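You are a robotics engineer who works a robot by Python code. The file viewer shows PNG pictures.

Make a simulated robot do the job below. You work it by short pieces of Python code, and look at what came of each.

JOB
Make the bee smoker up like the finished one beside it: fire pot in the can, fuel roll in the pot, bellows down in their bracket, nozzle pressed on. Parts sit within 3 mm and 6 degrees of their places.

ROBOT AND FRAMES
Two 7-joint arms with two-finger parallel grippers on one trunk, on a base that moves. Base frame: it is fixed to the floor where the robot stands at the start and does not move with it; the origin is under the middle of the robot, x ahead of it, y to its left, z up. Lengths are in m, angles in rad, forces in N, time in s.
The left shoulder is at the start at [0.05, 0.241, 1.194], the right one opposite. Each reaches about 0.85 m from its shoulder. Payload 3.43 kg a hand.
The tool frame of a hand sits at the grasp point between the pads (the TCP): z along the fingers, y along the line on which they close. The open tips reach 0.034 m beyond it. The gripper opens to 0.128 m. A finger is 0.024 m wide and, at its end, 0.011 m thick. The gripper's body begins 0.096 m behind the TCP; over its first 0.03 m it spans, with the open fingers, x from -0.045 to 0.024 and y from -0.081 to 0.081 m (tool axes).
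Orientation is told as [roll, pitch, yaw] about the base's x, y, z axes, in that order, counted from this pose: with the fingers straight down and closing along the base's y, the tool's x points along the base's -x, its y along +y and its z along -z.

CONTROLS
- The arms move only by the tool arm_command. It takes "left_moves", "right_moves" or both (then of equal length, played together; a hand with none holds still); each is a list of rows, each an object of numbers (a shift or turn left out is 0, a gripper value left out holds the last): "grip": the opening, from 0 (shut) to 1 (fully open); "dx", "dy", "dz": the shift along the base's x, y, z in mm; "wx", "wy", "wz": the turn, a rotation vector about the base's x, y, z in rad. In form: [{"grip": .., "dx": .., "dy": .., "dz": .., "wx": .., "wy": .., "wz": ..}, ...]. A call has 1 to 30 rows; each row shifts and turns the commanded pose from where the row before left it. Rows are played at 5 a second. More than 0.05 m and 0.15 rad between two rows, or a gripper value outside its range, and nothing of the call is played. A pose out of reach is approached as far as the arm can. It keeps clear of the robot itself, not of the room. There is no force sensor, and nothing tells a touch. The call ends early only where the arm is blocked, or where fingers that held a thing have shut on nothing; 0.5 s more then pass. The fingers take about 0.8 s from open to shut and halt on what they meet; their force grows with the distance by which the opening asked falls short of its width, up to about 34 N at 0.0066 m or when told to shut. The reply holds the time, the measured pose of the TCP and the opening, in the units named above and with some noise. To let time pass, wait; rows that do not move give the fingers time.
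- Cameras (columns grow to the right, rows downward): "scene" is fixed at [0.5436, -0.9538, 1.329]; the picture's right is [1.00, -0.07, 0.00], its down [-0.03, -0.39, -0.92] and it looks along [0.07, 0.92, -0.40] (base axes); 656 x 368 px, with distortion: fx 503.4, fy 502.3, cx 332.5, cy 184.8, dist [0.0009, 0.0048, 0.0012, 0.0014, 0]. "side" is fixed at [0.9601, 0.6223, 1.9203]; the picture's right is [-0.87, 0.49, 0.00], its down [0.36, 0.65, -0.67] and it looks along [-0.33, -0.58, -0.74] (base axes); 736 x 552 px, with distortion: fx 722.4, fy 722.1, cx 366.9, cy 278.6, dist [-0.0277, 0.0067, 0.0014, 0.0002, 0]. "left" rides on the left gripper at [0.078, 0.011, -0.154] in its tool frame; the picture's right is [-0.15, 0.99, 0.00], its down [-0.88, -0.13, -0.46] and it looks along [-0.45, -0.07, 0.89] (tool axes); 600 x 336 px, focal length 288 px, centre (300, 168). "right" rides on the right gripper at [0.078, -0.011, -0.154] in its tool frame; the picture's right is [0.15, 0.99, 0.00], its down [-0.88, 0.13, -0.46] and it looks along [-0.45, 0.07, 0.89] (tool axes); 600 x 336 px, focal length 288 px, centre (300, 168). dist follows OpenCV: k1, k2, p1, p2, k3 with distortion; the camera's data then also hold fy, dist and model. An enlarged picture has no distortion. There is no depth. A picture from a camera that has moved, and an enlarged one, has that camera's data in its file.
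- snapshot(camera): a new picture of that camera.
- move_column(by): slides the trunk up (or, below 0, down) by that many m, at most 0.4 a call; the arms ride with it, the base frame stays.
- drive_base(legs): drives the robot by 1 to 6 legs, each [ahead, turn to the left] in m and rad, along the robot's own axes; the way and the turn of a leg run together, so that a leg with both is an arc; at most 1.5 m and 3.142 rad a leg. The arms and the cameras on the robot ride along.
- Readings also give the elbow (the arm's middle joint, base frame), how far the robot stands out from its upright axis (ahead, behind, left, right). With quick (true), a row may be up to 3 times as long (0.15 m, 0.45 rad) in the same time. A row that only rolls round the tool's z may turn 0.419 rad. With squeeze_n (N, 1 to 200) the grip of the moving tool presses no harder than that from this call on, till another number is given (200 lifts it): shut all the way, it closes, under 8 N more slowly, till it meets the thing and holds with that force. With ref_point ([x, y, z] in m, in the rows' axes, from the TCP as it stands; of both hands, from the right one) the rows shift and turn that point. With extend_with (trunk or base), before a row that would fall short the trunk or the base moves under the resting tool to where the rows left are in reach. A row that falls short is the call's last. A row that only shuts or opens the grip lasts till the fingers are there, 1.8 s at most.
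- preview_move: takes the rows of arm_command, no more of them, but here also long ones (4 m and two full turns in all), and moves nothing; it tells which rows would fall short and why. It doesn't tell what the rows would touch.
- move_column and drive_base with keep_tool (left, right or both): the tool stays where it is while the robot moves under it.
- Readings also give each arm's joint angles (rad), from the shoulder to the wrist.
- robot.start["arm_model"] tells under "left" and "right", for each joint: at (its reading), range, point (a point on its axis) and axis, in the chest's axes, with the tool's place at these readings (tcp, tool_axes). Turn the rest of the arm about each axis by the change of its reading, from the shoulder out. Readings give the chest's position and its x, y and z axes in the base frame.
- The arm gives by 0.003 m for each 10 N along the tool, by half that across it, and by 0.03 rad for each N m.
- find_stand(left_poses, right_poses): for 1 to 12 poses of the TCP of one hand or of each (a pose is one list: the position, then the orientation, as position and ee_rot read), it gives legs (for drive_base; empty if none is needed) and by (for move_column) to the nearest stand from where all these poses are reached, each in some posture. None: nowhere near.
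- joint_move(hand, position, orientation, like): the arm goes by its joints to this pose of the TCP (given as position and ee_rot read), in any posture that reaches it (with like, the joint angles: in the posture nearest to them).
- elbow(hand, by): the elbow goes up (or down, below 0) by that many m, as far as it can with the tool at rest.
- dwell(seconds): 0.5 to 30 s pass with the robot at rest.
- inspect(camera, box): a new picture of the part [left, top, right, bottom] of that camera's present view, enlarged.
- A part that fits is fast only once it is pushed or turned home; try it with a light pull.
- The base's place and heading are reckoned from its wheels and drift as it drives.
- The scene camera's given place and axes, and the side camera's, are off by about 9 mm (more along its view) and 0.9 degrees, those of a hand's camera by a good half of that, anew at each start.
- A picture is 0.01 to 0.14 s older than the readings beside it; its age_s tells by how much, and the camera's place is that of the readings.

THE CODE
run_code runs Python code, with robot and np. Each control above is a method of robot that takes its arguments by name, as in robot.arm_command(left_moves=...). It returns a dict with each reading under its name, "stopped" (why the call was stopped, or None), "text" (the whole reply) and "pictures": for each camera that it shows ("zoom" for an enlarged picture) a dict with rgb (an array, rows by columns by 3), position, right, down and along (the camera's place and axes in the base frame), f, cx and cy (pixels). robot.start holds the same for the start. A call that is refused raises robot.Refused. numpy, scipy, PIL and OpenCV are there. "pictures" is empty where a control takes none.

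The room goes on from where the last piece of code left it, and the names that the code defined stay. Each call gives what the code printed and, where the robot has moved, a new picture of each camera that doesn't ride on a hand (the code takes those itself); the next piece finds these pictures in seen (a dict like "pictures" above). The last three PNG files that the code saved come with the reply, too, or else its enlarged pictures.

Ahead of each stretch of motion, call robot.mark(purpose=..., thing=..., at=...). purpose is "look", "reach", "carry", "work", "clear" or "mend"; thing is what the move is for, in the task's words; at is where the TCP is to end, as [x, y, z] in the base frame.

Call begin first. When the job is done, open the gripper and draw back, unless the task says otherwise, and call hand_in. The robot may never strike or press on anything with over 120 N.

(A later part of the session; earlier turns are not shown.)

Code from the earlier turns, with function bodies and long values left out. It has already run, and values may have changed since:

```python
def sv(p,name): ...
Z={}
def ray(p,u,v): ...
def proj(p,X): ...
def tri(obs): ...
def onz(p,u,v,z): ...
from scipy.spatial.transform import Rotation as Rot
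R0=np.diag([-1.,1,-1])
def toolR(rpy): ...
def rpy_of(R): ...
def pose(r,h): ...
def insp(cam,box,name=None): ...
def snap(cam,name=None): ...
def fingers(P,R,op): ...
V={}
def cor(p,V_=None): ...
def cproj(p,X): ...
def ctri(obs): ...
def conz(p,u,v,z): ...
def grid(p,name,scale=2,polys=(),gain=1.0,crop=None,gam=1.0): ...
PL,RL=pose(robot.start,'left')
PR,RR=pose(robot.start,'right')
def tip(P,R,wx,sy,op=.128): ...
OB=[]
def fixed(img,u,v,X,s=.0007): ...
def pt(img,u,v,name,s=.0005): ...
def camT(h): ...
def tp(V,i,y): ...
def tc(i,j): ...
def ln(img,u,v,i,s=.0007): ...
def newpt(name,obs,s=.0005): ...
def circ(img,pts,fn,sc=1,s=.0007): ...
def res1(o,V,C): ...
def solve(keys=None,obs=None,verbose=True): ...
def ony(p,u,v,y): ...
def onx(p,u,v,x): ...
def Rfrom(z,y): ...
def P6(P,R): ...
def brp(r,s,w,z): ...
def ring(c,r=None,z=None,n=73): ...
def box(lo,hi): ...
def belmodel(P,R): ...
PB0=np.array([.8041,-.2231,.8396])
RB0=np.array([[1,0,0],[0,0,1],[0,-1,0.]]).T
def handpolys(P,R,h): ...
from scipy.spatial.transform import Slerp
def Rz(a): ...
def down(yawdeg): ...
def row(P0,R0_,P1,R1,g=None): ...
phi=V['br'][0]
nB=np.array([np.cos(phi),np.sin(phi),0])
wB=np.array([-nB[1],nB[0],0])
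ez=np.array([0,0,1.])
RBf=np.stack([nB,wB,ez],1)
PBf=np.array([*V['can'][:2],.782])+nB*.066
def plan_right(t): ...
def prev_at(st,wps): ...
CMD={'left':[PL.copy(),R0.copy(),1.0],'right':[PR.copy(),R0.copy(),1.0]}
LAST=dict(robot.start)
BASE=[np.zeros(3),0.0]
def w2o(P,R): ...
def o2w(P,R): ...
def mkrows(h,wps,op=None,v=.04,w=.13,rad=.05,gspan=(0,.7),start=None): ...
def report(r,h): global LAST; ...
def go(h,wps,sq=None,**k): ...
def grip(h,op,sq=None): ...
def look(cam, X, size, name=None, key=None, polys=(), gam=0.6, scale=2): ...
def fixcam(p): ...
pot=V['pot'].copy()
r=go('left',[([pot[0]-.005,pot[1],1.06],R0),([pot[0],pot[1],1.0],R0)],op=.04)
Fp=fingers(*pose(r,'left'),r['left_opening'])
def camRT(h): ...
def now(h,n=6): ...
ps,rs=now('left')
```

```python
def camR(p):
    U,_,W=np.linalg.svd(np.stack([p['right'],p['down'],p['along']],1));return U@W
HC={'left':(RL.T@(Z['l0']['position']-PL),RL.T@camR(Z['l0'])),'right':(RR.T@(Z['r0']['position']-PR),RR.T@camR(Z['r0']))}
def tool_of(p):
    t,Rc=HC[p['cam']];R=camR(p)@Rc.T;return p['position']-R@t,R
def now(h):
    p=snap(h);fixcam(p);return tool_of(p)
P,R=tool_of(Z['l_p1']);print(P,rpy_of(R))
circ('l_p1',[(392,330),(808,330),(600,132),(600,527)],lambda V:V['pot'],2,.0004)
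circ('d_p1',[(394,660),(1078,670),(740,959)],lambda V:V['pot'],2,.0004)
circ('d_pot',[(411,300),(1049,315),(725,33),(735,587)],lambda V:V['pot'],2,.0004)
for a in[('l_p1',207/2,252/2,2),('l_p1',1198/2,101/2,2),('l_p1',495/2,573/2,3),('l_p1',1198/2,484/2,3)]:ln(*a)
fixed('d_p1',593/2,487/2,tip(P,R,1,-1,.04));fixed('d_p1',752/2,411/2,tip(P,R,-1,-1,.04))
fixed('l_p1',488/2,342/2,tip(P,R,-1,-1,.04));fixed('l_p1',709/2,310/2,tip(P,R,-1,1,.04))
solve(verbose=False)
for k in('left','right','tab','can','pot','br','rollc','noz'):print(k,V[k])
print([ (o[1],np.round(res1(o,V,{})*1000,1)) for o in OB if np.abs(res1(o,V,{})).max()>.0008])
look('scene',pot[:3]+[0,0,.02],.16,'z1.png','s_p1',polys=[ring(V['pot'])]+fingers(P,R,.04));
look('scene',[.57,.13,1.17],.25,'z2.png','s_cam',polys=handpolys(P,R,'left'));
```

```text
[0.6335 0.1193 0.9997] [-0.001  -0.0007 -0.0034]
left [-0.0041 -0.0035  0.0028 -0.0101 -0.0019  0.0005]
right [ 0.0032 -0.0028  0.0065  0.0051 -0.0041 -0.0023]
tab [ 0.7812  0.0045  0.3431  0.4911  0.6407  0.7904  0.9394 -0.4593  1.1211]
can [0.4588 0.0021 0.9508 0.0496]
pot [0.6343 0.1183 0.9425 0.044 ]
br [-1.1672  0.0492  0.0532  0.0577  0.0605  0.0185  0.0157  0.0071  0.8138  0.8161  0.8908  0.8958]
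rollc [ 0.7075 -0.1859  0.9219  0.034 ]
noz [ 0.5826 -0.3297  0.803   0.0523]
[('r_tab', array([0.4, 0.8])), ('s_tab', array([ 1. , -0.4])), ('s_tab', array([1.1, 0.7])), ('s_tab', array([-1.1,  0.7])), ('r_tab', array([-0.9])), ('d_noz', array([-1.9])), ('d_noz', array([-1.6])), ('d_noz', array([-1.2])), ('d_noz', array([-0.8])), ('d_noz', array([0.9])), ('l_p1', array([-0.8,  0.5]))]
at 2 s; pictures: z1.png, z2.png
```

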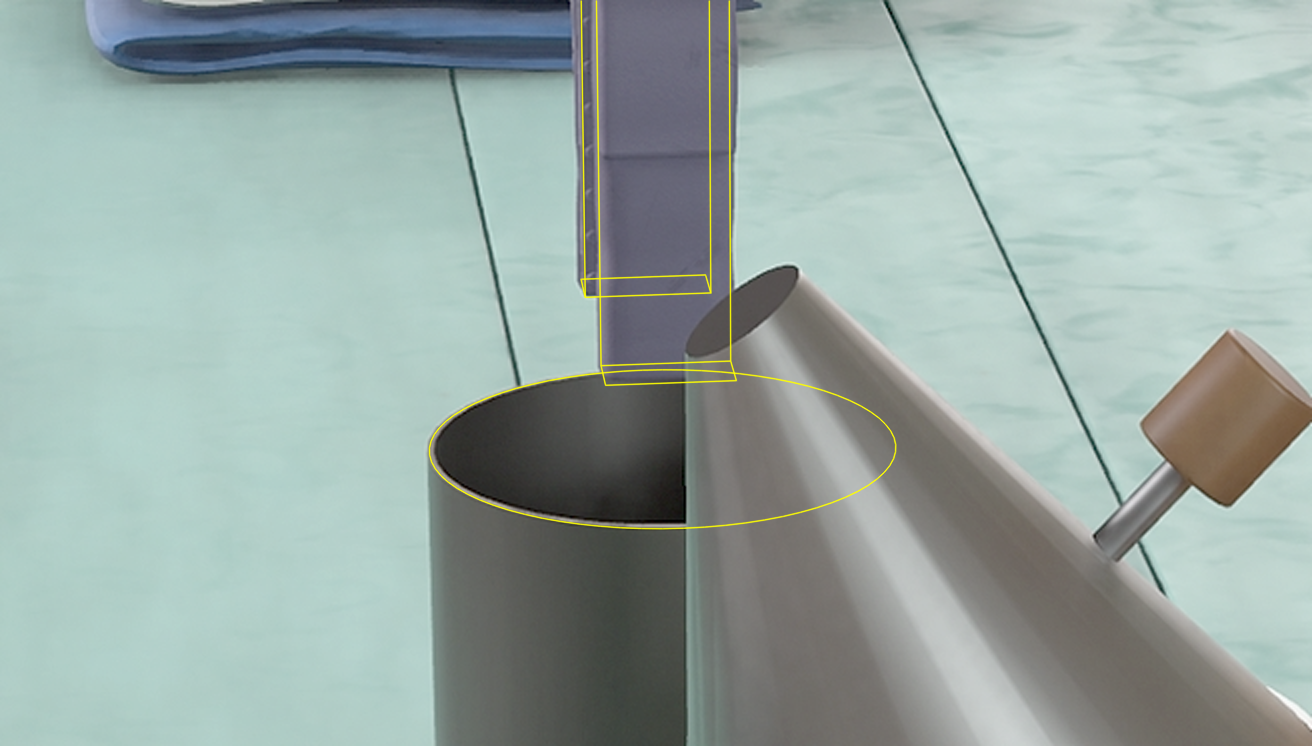

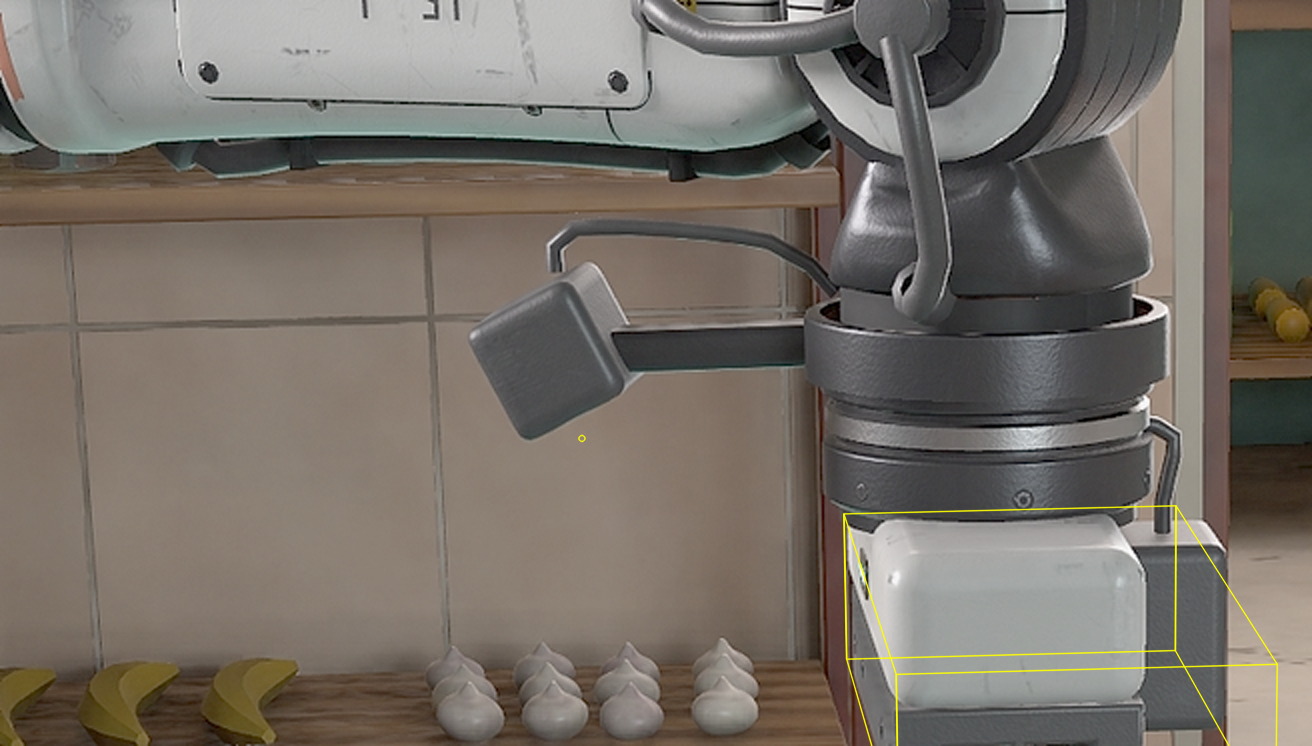

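```python
pot=V['pot'].copy();can=V['can'].copy()
r=go('left',[([.6338,.1180,.943],R0)],v=.025)
r=grip('left',.074)
P,R=now('left');print(P,rpy_of(R))
look('left',pot[:3],.2,'z1.png','l_p2',polys=[ring(pot)]);
```

```text
t 3.9 stopped None world [0.6352 0.1181 0.9441] err mm [1.4 0.1 1.1] rot err [-0.002  0.001  0.   ] open 0.04
  q [1.602, 0.068, -1.772, 0.565, -1.382, 1.491, -2.655] elbow [0.3634, 0.2419, 1.2] chest [0.0001, -0.0005, 1.1941] base [-0.0022, -0.0002, -0.002]
t 9.1 stopped None world [0.6351 0.1182 0.944 ] err mm [1.3 0.2 1. ] rot err [-0.002  0.001  0.   ] open 0.0604
  q [1.602, 0.07, -1.772, 0.567, -1.382, 1.491, -2.655] elbow [0.3634, 0.2419, 1.2] chest [0.0001, -0.0005, 1.1941] base [-0.0022, -0.0002, -0.002]
[0.6326 0.1185 0.9428] [-0.0004 -0.0017 -0.0035]
at 10 s; pictures: scene, side, z1.png
```

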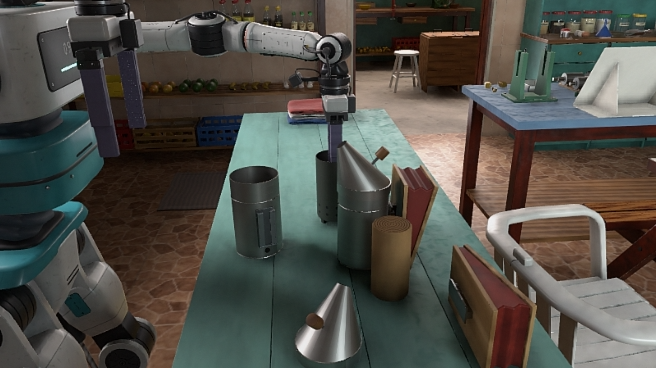

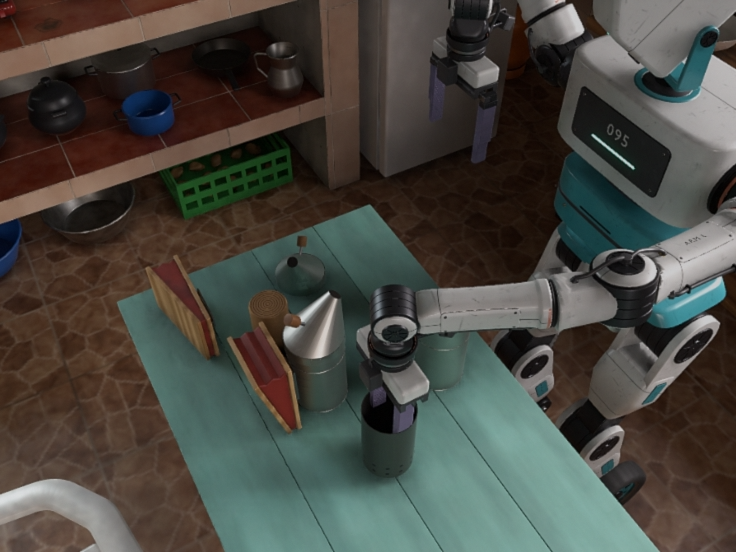

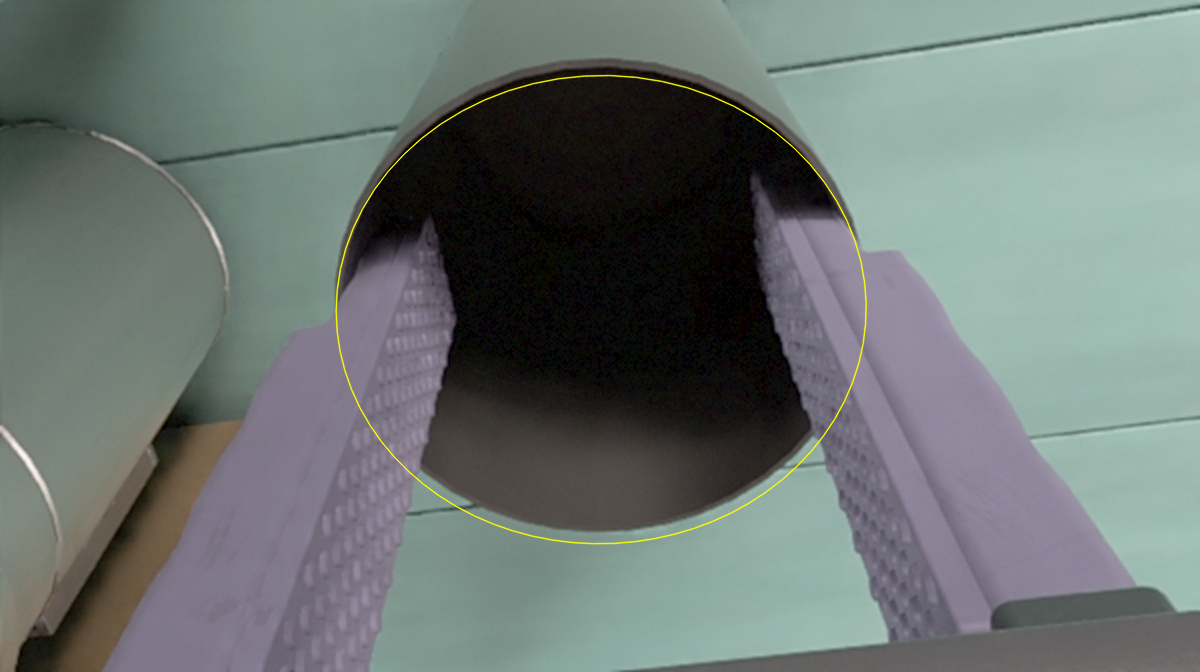

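```python
robot.mark(purpose='carry',thing='fire pot',at=[float(can[0]),float(can[1]),.945])
r=go('left',[([.631,.117,.973],R0)],v=.025)
pc=pot+[-.003,-.001,.03,0]
look('scene',[.633,.118,.89],.42,'z1.png',polys=[ring(pc),ring(pc,z=pc[2]-.147)]);
```

```text
t 11.8 stopped None world [0.6309 0.118  0.9735] err mm [-0.1  1.   0.5] rot err [-0.002  0.001  0.   ] open 0.0604
  q [1.651, 0.082, -1.759, 0.602, -1.372, 1.534, -2.634] elbow [0.3612, 0.2484, 1.2189] chest [0.0002, -0.0004, 1.194] base [-0.0022, -0.0002, -0.002]
at 13 s; pictures: scene, side, z1.png
```

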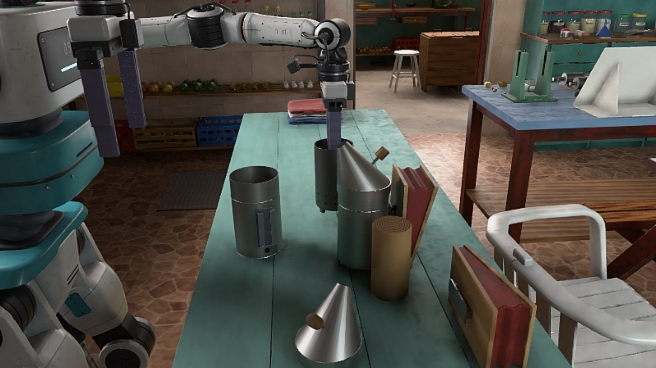

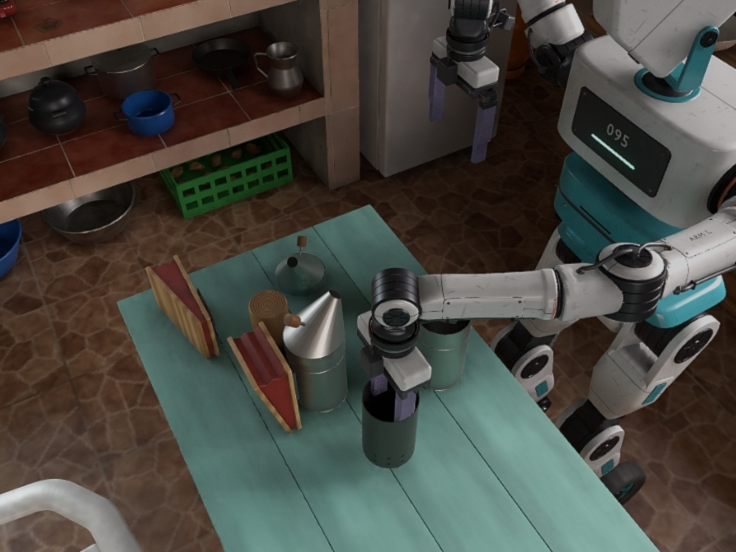

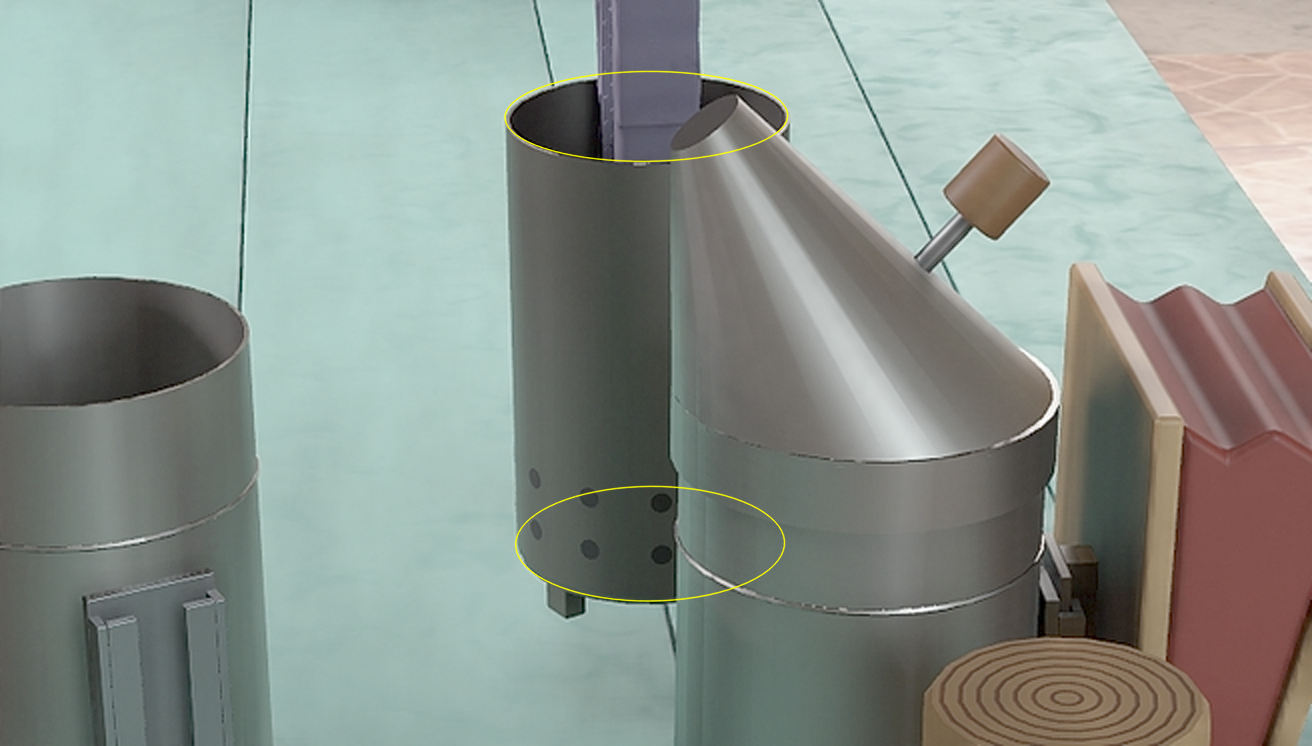

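```python
r=go('left',[([.585,.095,1.14],R0),([.47,.01,1.14],R0),([can[0]-.0005,can[1],1.124],R0)],v=.033)
pc=np.array([can[0],can[1],1.1235,.044]);pl=[ring(pc),ring(pc,z=pc[2]-.147),ring(can)]
look('scene',[can[0],can[1],1.03],.42,'z1.png',polys=pl);look('side',[can[0],can[1],1.0],.26,'z2.png',polys=pl);
```

```text
t 17.7 stopped None world [0.4584 0.0003 1.1239] err mm [ 0.1 -1.8 -0.1] rot err [-0.003 -0.003  0.001] open 0.0604
  q [2.011, 0.164, -1.646, 1.354, -1.148, 1.66, -1.948] elbow [0.3318, 0.2724, 1.3235] chest [0.0001, -0.0006, 1.1939] base [-0.0022, -0.0002, -0.002]
at 20 s; pictures: scene, side, z1.png, z2.png
```

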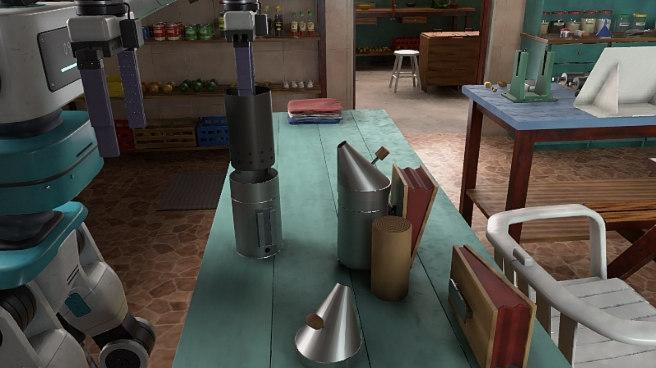

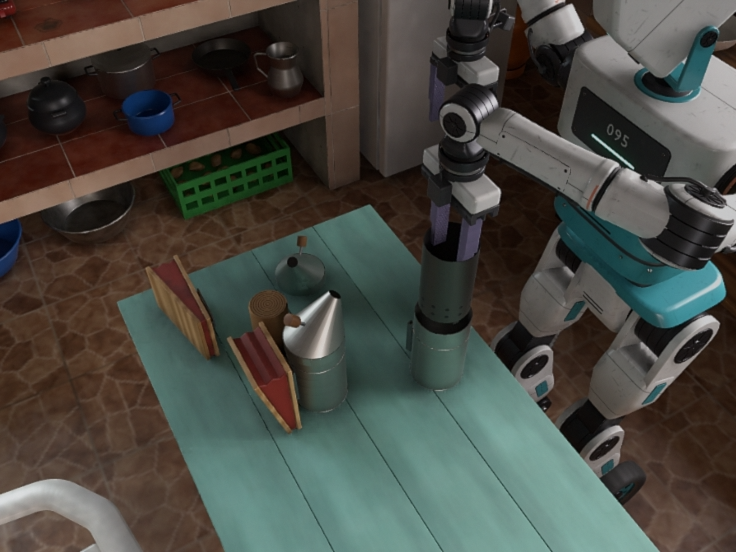

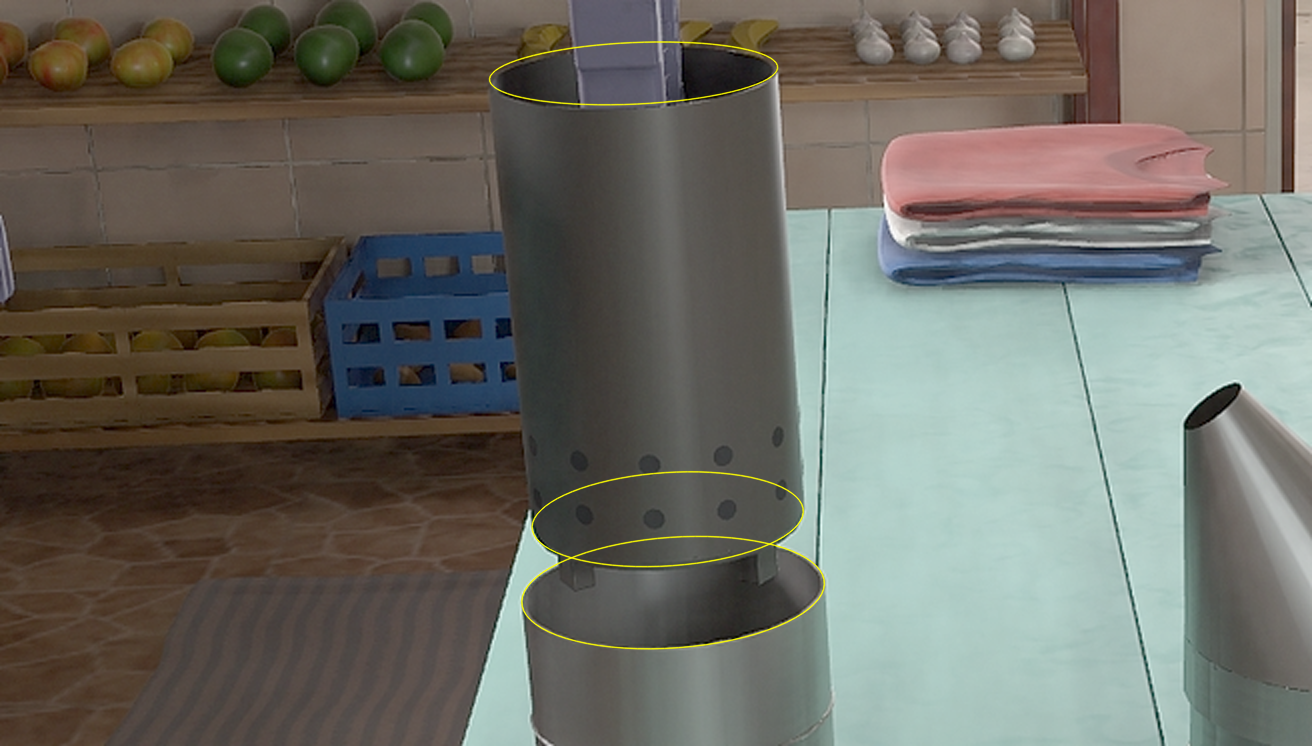

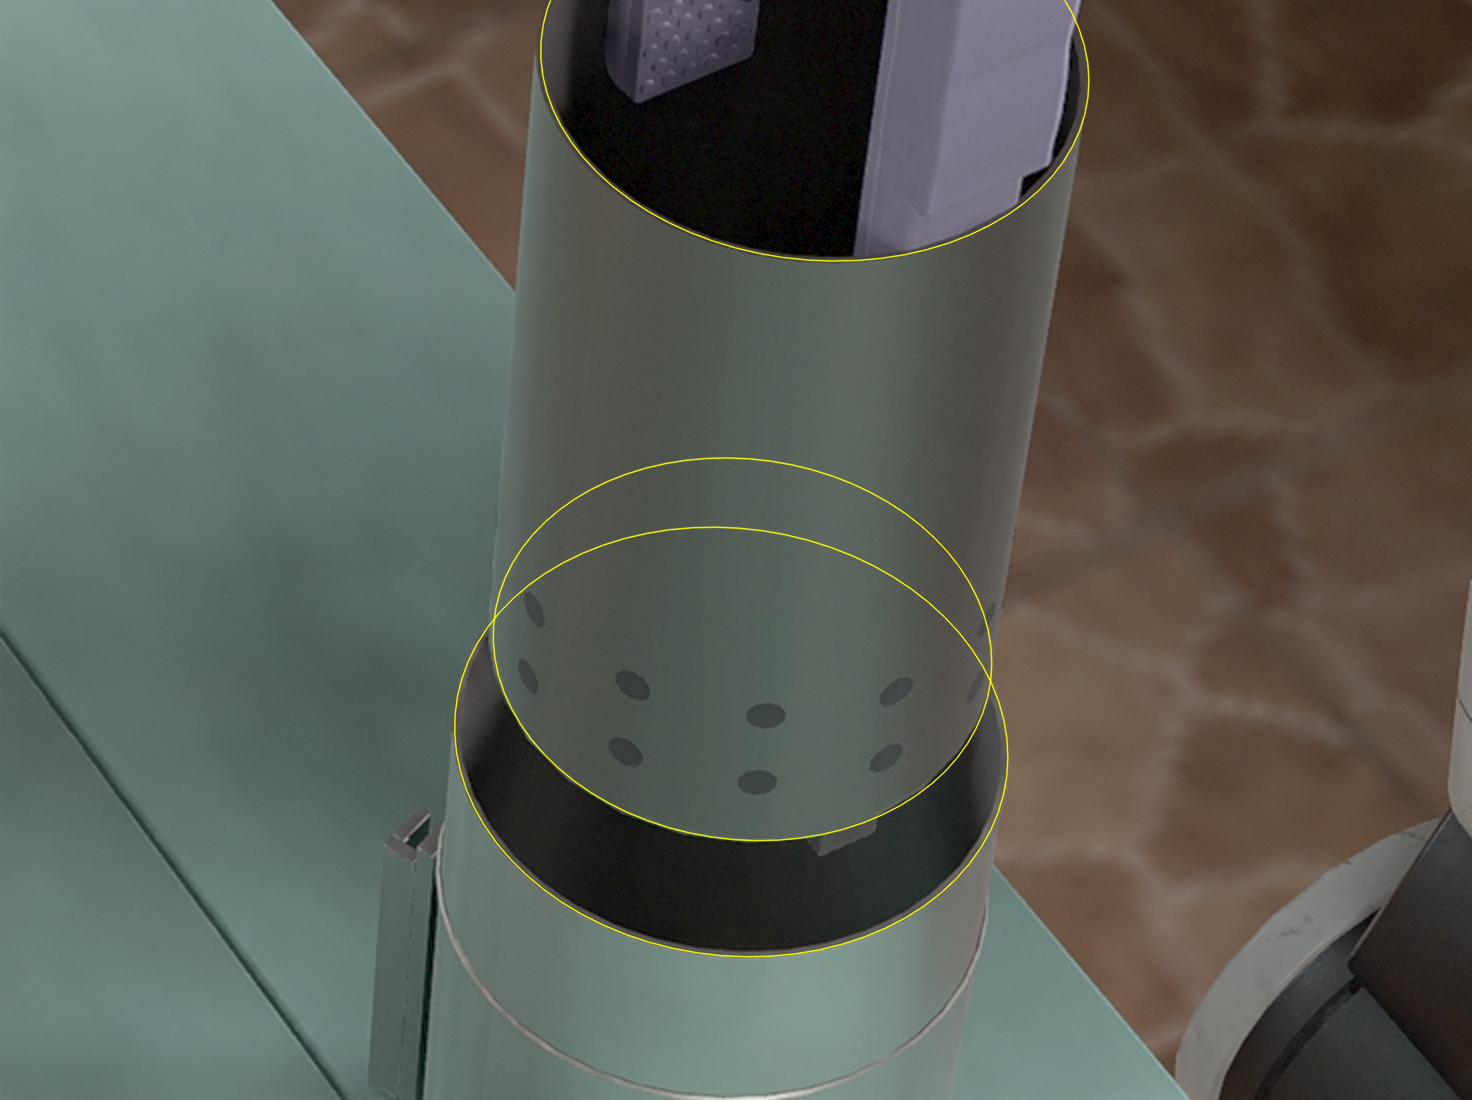

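```python
r=go('left',[([can[0]-.0005,can[1]+.0005,.9455],R0)],v=.02)
pc=np.array([can[0],can[1],.9445,.044]);pl=[ring(pc),ring(can)]
look('left',can[:3],.2,'z1.png','l_p3');look('side',can[:3],.16,'z2.png',polys=pl);
```

```text
t 24.3 stopped None world [0.4583 0.0035 0.9475] err mm [0.  0.9 2. ] rot err [-0.005 -0.001  0.001] open 0.0604
  q [1.749, 0.187, -1.833, 1.506, -1.377, 1.354, -1.868] elbow [0.3533, 0.2798, 1.2438] chest [-0.0002, -0.0004, 1.1936] base [-0.0022, -0.0002, -0.002]
at 26 s; pictures: scene, side, z1.png, z2.png
```

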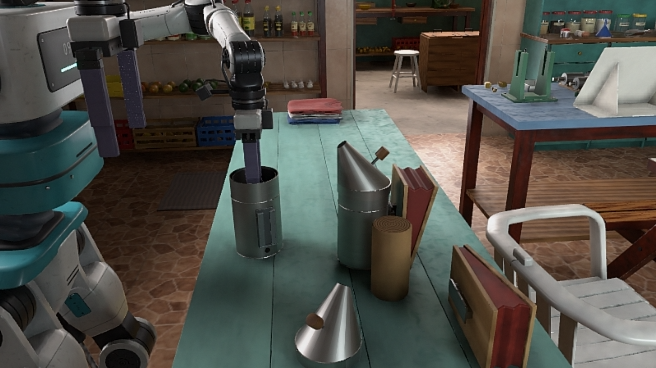

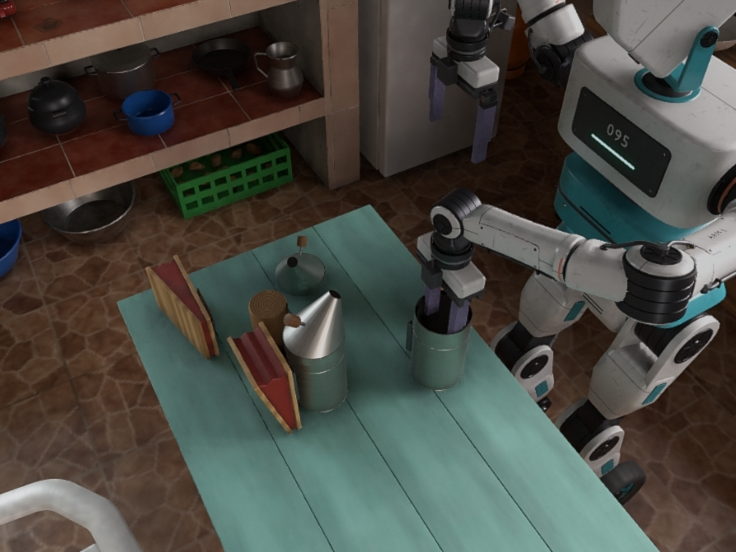

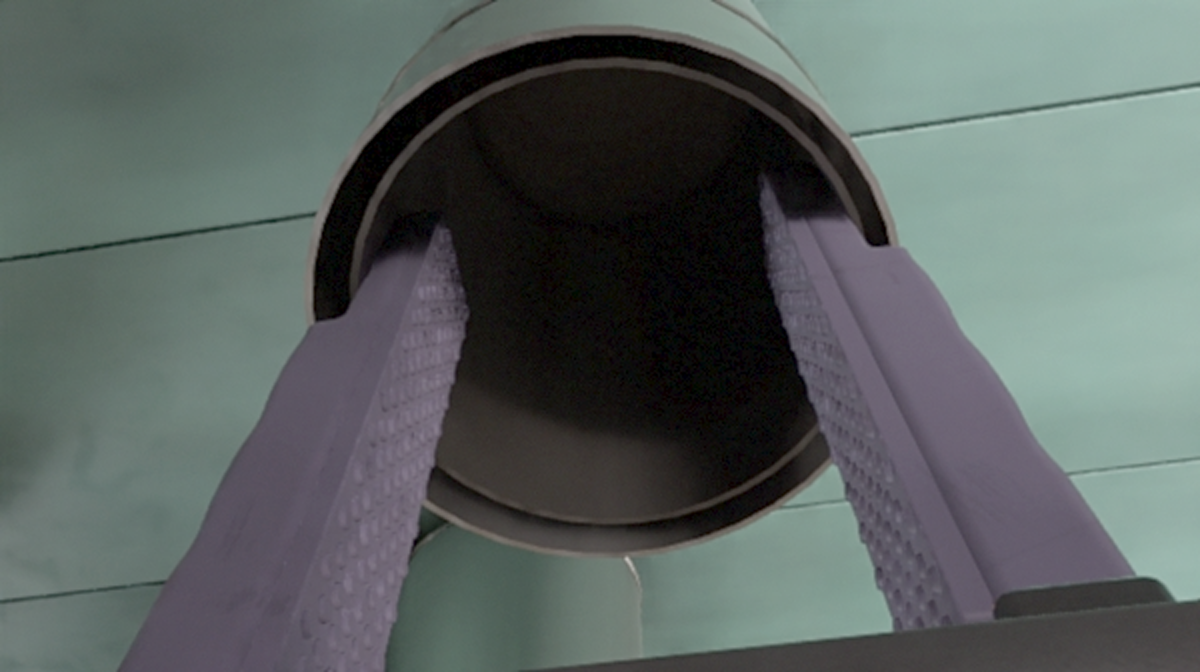

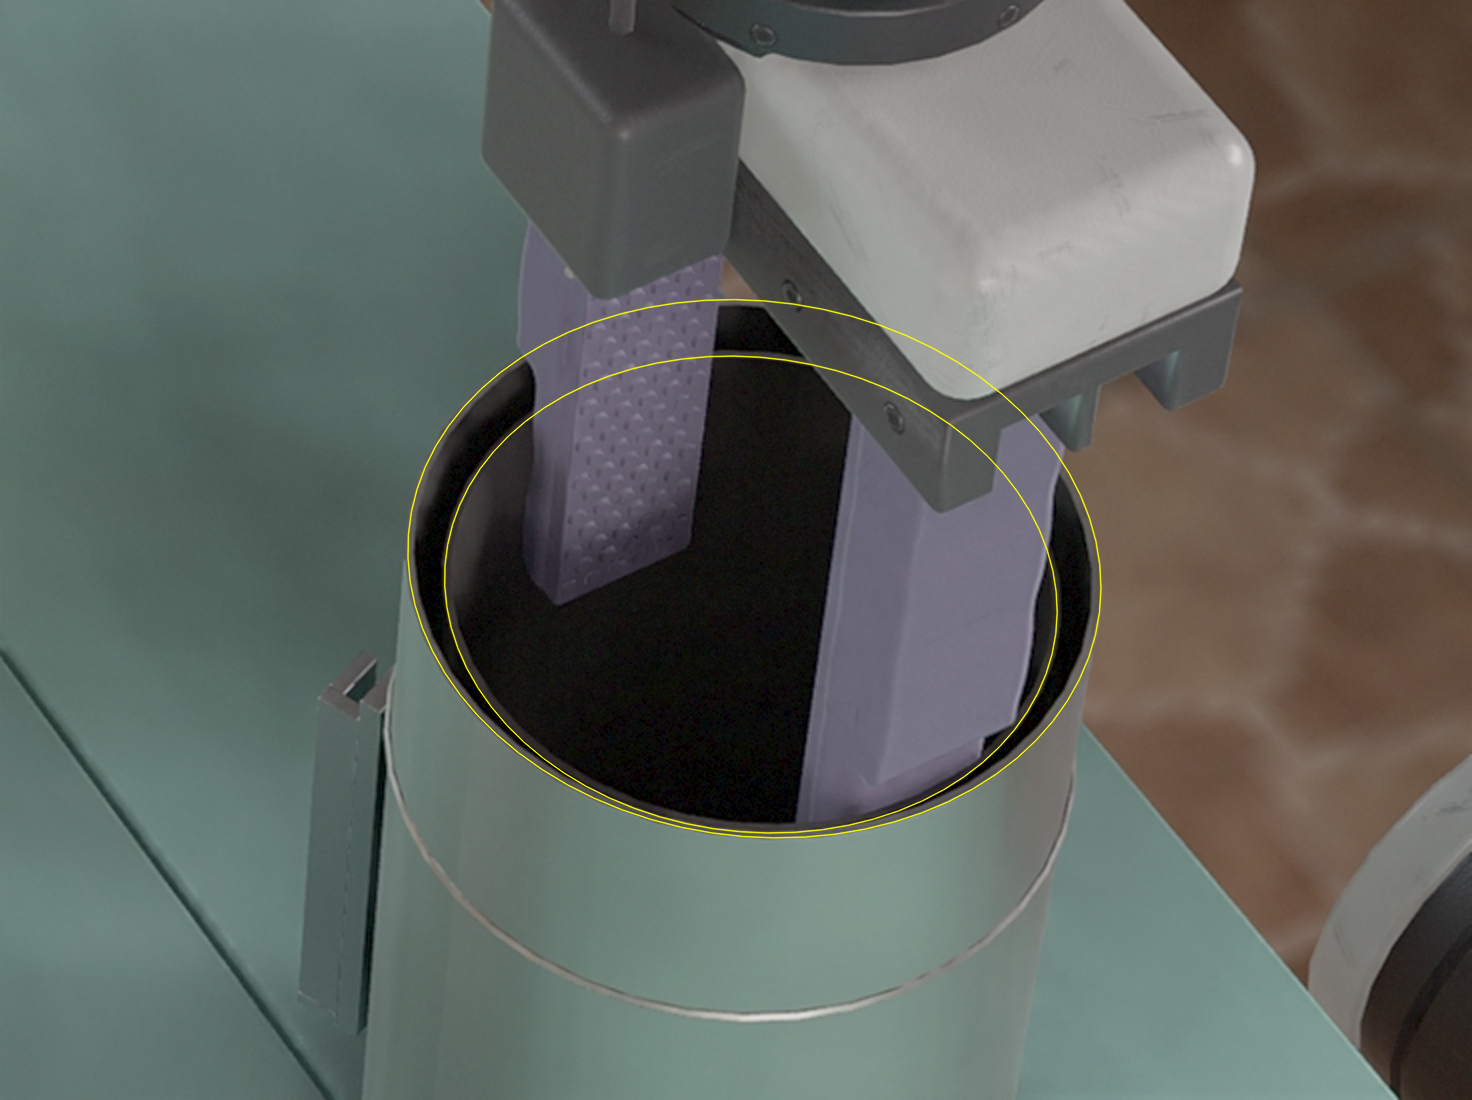

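```python
robot.mark(purpose='clear',thing='fire pot',at=[.33,.10,1.11])
r=grip('left',.042)
r=go('left',[([can[0]-.0005,can[1]+.0005,1.06],R0),([.33,.10,1.11],R0)],v=.035,rad=.05)
look('scene',can[:3],.2,'z1.png',polys=pl);look('side',can[:3],.16,'z2.png',polys=[]);
```

```text
t 27.8 stopped None world [0.4594 0.0024 0.946 ] err mm [ 1.1 -0.2  0.5] rot err [-0.005 -0.001  0.001] open 0.0416
  q [1.745, 0.187, -1.834, 1.506, -1.379, 1.351, -1.868] elbow [0.3532, 0.2822, 1.2429] chest [0.001, 0.0001, 1.1942] base [-0.0022, -0.0002, -0.002]
t 30.1 stopped None world [0.3309 0.1005 1.1077] err mm [ 0.9  0.5 -2.3] rot err [-0.004 -0.001 -0.   ] open 0.0416
  q [2.098, 0.597, -1.607, 2.068, -1.066, 1.588, -1.674] elbow [0.2794, 0.398, 1.3291] chest [0.001, 0.0002, 1.1945] base [-0.0022, -0.0002, -0.002]
at 30 s; pictures: scene, side, z1.png, z2.png
```

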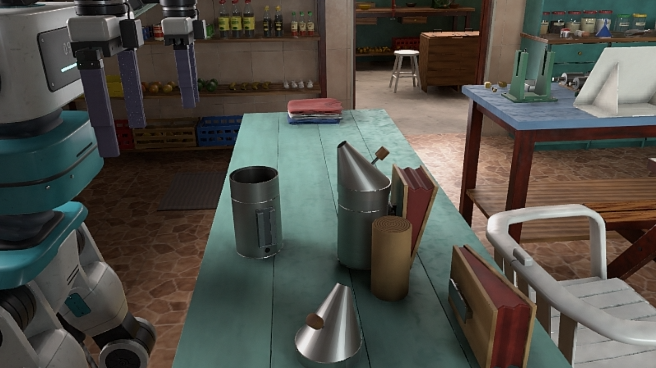

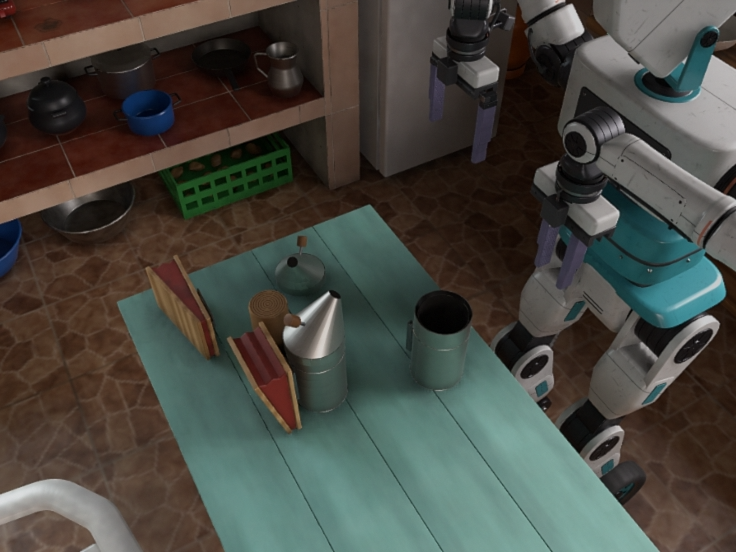

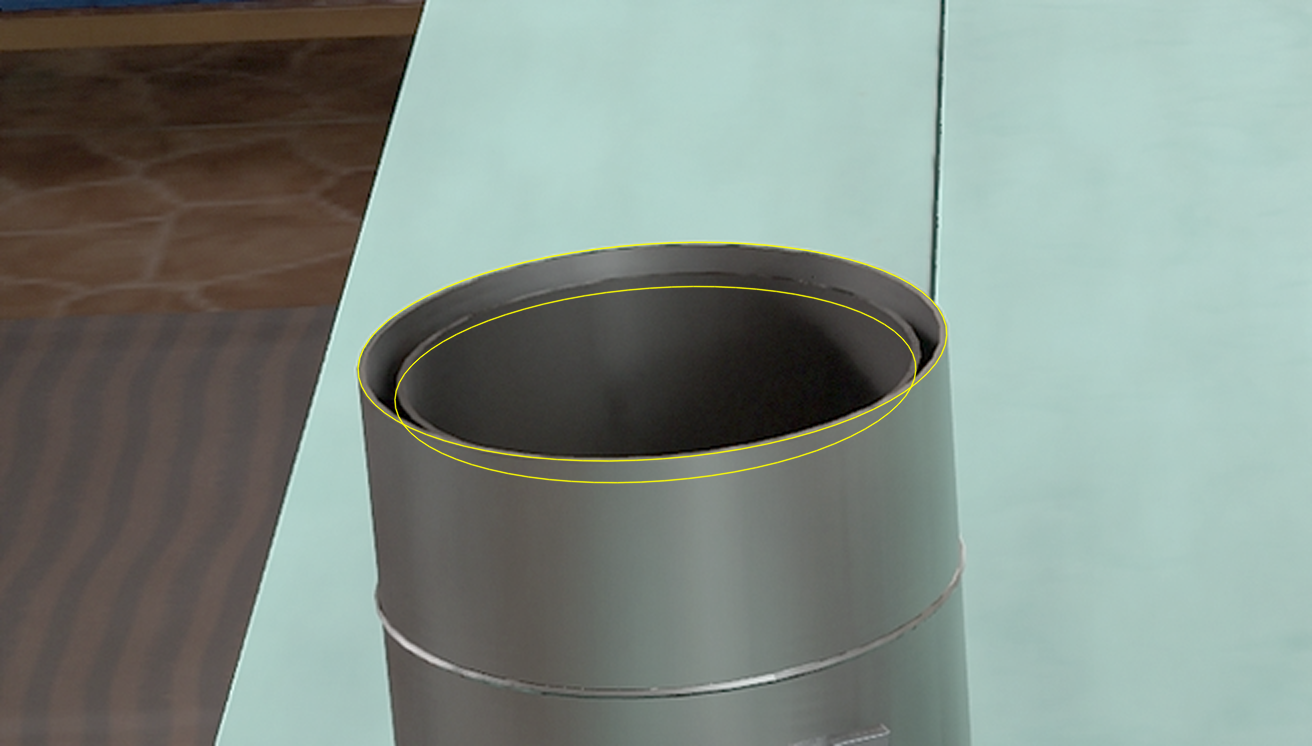

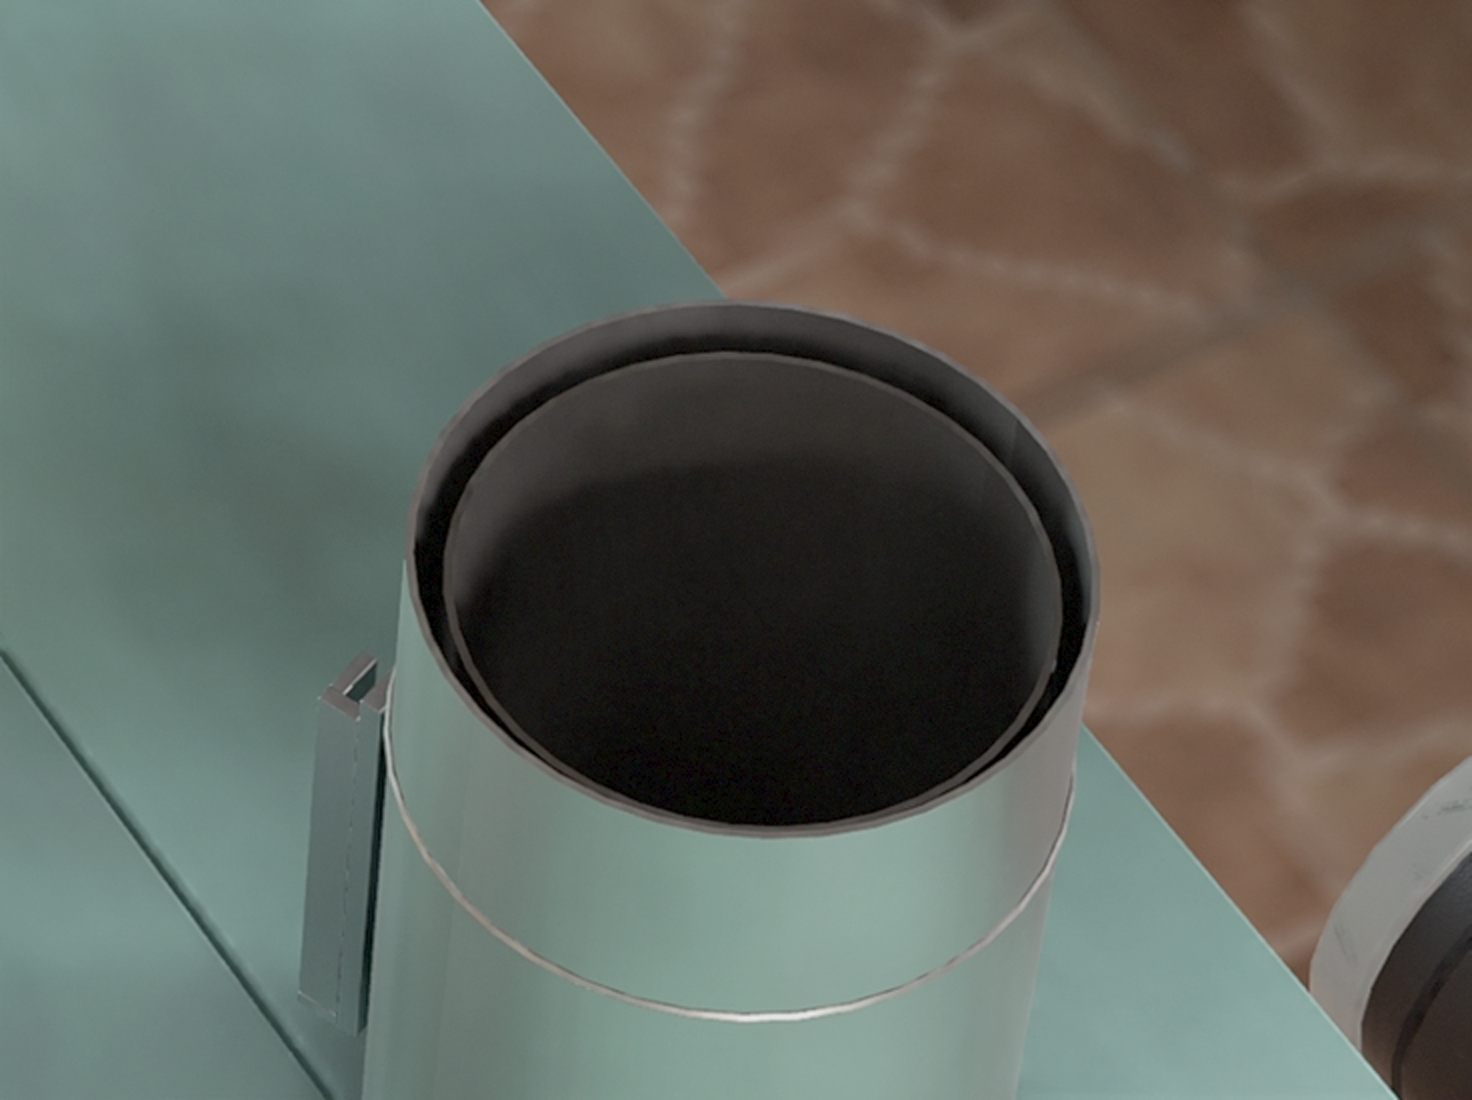

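```python
M=np.diag([1.,-1,1])
def prev_mirror(st,wps):
    Rb=Rz(np.radians(st[2]));b=np.array([st[0],st[1],0]);P,R=CMD['left'][:2];rows=[]
    sh=b+Rb@[.05,-.241,1.194]
    p2,r2=M@PR,M@RR@M;rows.append(row(P,R,p2,r2));P,R=p2,r2
    for p,r in wps:
        p2=M@Rb.T@(p-b);r2=M@Rb.T@r@M;rows.append(row(P,R,p2,r2));P,R=p2,r2
    print(st,sh,np.round([np.linalg.norm(p-r[:,2]*.236-sh) for p,r in wps],3))
    print('   ',robot.preview_move(left_moves=rows)['text'])
for st,t in [((.1,-.42,55),25),((.1,-.44,58),25),((.1,-.44,58),20),((.1,-.46,62),20),((.09,-.45,62),25),((.1,-.44,65),20)]: prev_mirror(st,plan_right(t))
w=plan_right(25)
print(robot.find_stand(right_poses=[P6(*w[i]) for i in(1,3,4,8,11,12,15,18)])['text'])
```

```text
(0.1, -0.42, 55) [ 0.3261 -0.5173  1.194 ] [0.515 0.505 0.503 0.563 0.536 0.474 0.536 0.573 0.577 0.511 0.374 0.546 0.541 0.544 0.32  0.346 0.336 0.542 0.536]
    every row is in reach
(0.1, -0.44, 58) [ 0.3309 -0.5253  1.194 ] [0.517 0.507 0.505 0.569 0.543 0.479 0.53  0.567 0.572 0.505 0.372 0.551 0.545 0.548 0.322 0.347 0.339 0.549 0.543]
    every row is in reach
(0.1, -0.44, 58) [ 0.3309 -0.5253  1.194 ] [0.517 0.507 0.505 0.569 0.543 0.479 0.536 0.577 0.581 0.51  0.354 0.538 0.53  0.535 0.322 0.347 0.339 0.549 0.543]
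    every row is in reach
(0.1, -0.46, 62) [ 0.3363 -0.529   1.194 ] [0.515 0.505 0.504 0.571 0.545 0.481 0.53  0.571 0.576 0.504 0.351 0.539 0.531 0.536 0.32  0.346 0.337 0.551 0.545]
    left hand would fall short: row 13, 14, 15, 19, 20 (row 13: joint 1, 2 at its end (1 is at the shoulder); short by 0.021 m and 0.07 rad; another posture of the arm reaches the last pose; with extend_with the robot looks for a place from which the rows are in reach)
(0.09, -0.45, 62) [ 0.3263 -0.519   1.194 ] [0.516 0.506 0.504 0.564 0.538 0.475 0.536 0.573 0.577 0.51  0.374 0.548 0.542 0.545 0.321 0.347 0.337 0.544 0.538]
    left hand would fall short: row 13, 14, 15, 19, 20 (row 13: joint 1, 2 at its end (1 is at the shoulder); short by 0.02 m and 0.07 rad; another posture of the arm reaches the last pose; with extend_with the robot looks for a place from which the rows are in reach)
(0.1, -0.44, 65) [ 0.3396 -0.4965  1.194 ] [0.492 0.481 0.481 0.541 0.513 0.451 0.535 0.577 0.58  0.508 0.338 0.509 0.501 0.506 0.298 0.325 0.313 0.519 0.513]
    every row is in reach
legs: [[0.0, -1.374], [0.3824, 0.0], [0.0, 2.421]]
by: -0.1
at 30 s; pictures: scene, side
```

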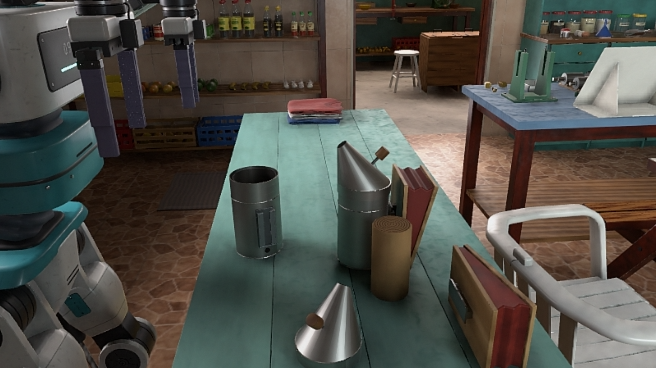

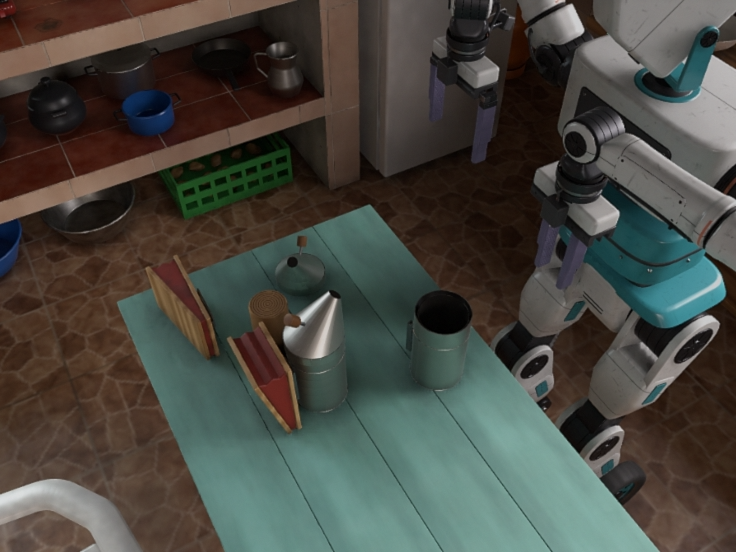

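```python
robot.mark(purpose='reach',thing='fuel roll',at=[.707,-.186,.944])
r=robot.drive_base(legs=[[0,1.80],[-.43,0],[0,-.835]])
print(r['text'])
```

```text
clock: 39.2
left_position: [0.2111, -0.101, 1.1089]
left_ee_rot: [-0.001, 0.001, 0.926]
left_opening: 0.0416
left_joint angles: [2.096, 0.592, -1.607, 2.063, -1.065, 1.59, -1.674]
left_elbow: [-0.0538, 0.0366, 1.3281]
right_position: [0.4538, -0.327, 1.1376]
right_ee_rot: [0.002, -0.002, 0.93]
right_opening: 0.128
right_joint angles: [-0.178, 2.323, 0.682, 2.236, -0.747, 1.403, -2.213]
right_elbow: [0.5239, -0.6192, 1.4101]
trunk travel left (down, up): [-0.365, 0.036]
robot x, y, heading: [0.0924, -0.4284, 0.93]
stands out: [0.375, 0.28, 0.455, 0.53]
chest position: [0.096, -0.4256, 1.1945]
chest axes: [[0.5995, 0.8004, 0.0], [-0.8004, 0.5995, 0.0002], [0.0002, -0.0002, 1.0]]
at 39 s; pictures: scene, side
```

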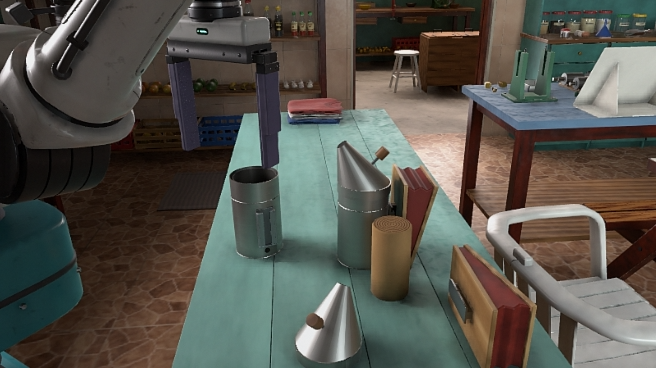

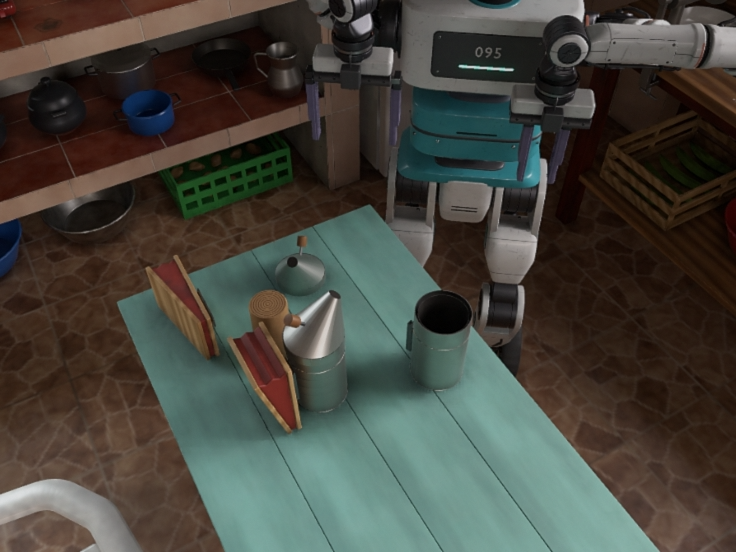

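```python
rB=r
for h in('left','right'):
    P,R=pose(r,h);P2,R2=now(h);print(P,P2,rpy_of(R2))
Rb=Rz(.929);cb=np.array([.0945,-.4265,0])
CMD['left']=[cb+Rb@[.3303,.1003,1.109],Rb@R0,CMD['left'][2]];CMD['right']=[cb+Rb@[.295,-.228,1.1378],Rb@R0,1.]
print(CMD)
FR=fingers(*CMD['right'][:2],.128);FL=fingers(*CMD['left'][:2],.0416)
look('scene',CMD['right'][0]-[0,0,.02],.17,'z1.png','s_B',polys=FR)
look('side',CMD['right'][0]-[0,0,.02],.17,'z2.png','d_BR',polys=FR)
look('side',CMD['left'][0]-[0,0,.02],.17,'z3.png','d_BL',polys=FL);
```

```text
[ 0.2111 -0.101   1.1089] [ 0.2137 -0.1028  1.1079] [-0.0002 -0.0025  0.9237]
[ 0.4538 -0.327   1.1376] [ 0.4533 -0.3286  1.1374] [ 0.0022 -0.0015  0.9274]
{'left': [array([ 0.2119, -0.1019,  1.109 ]), array([[-0.5986, -0.801 ,  0.    ],
       [-0.801 ,  0.5986,  0.    ],
       [ 0.    ,  0.    , -1.    ]]), 0.328125], 'right': [array([ 0.4537, -0.3267,  1.1378]), array([[-0.5986, -0.801 ,  0.    ],
       [-0.801 ,  0.5986,  0.    ],
       [ 0.    ,  0.    , -1.    ]]), 1.0]}
at 39 s; pictures: z1.png, z2.png, z3.png
```

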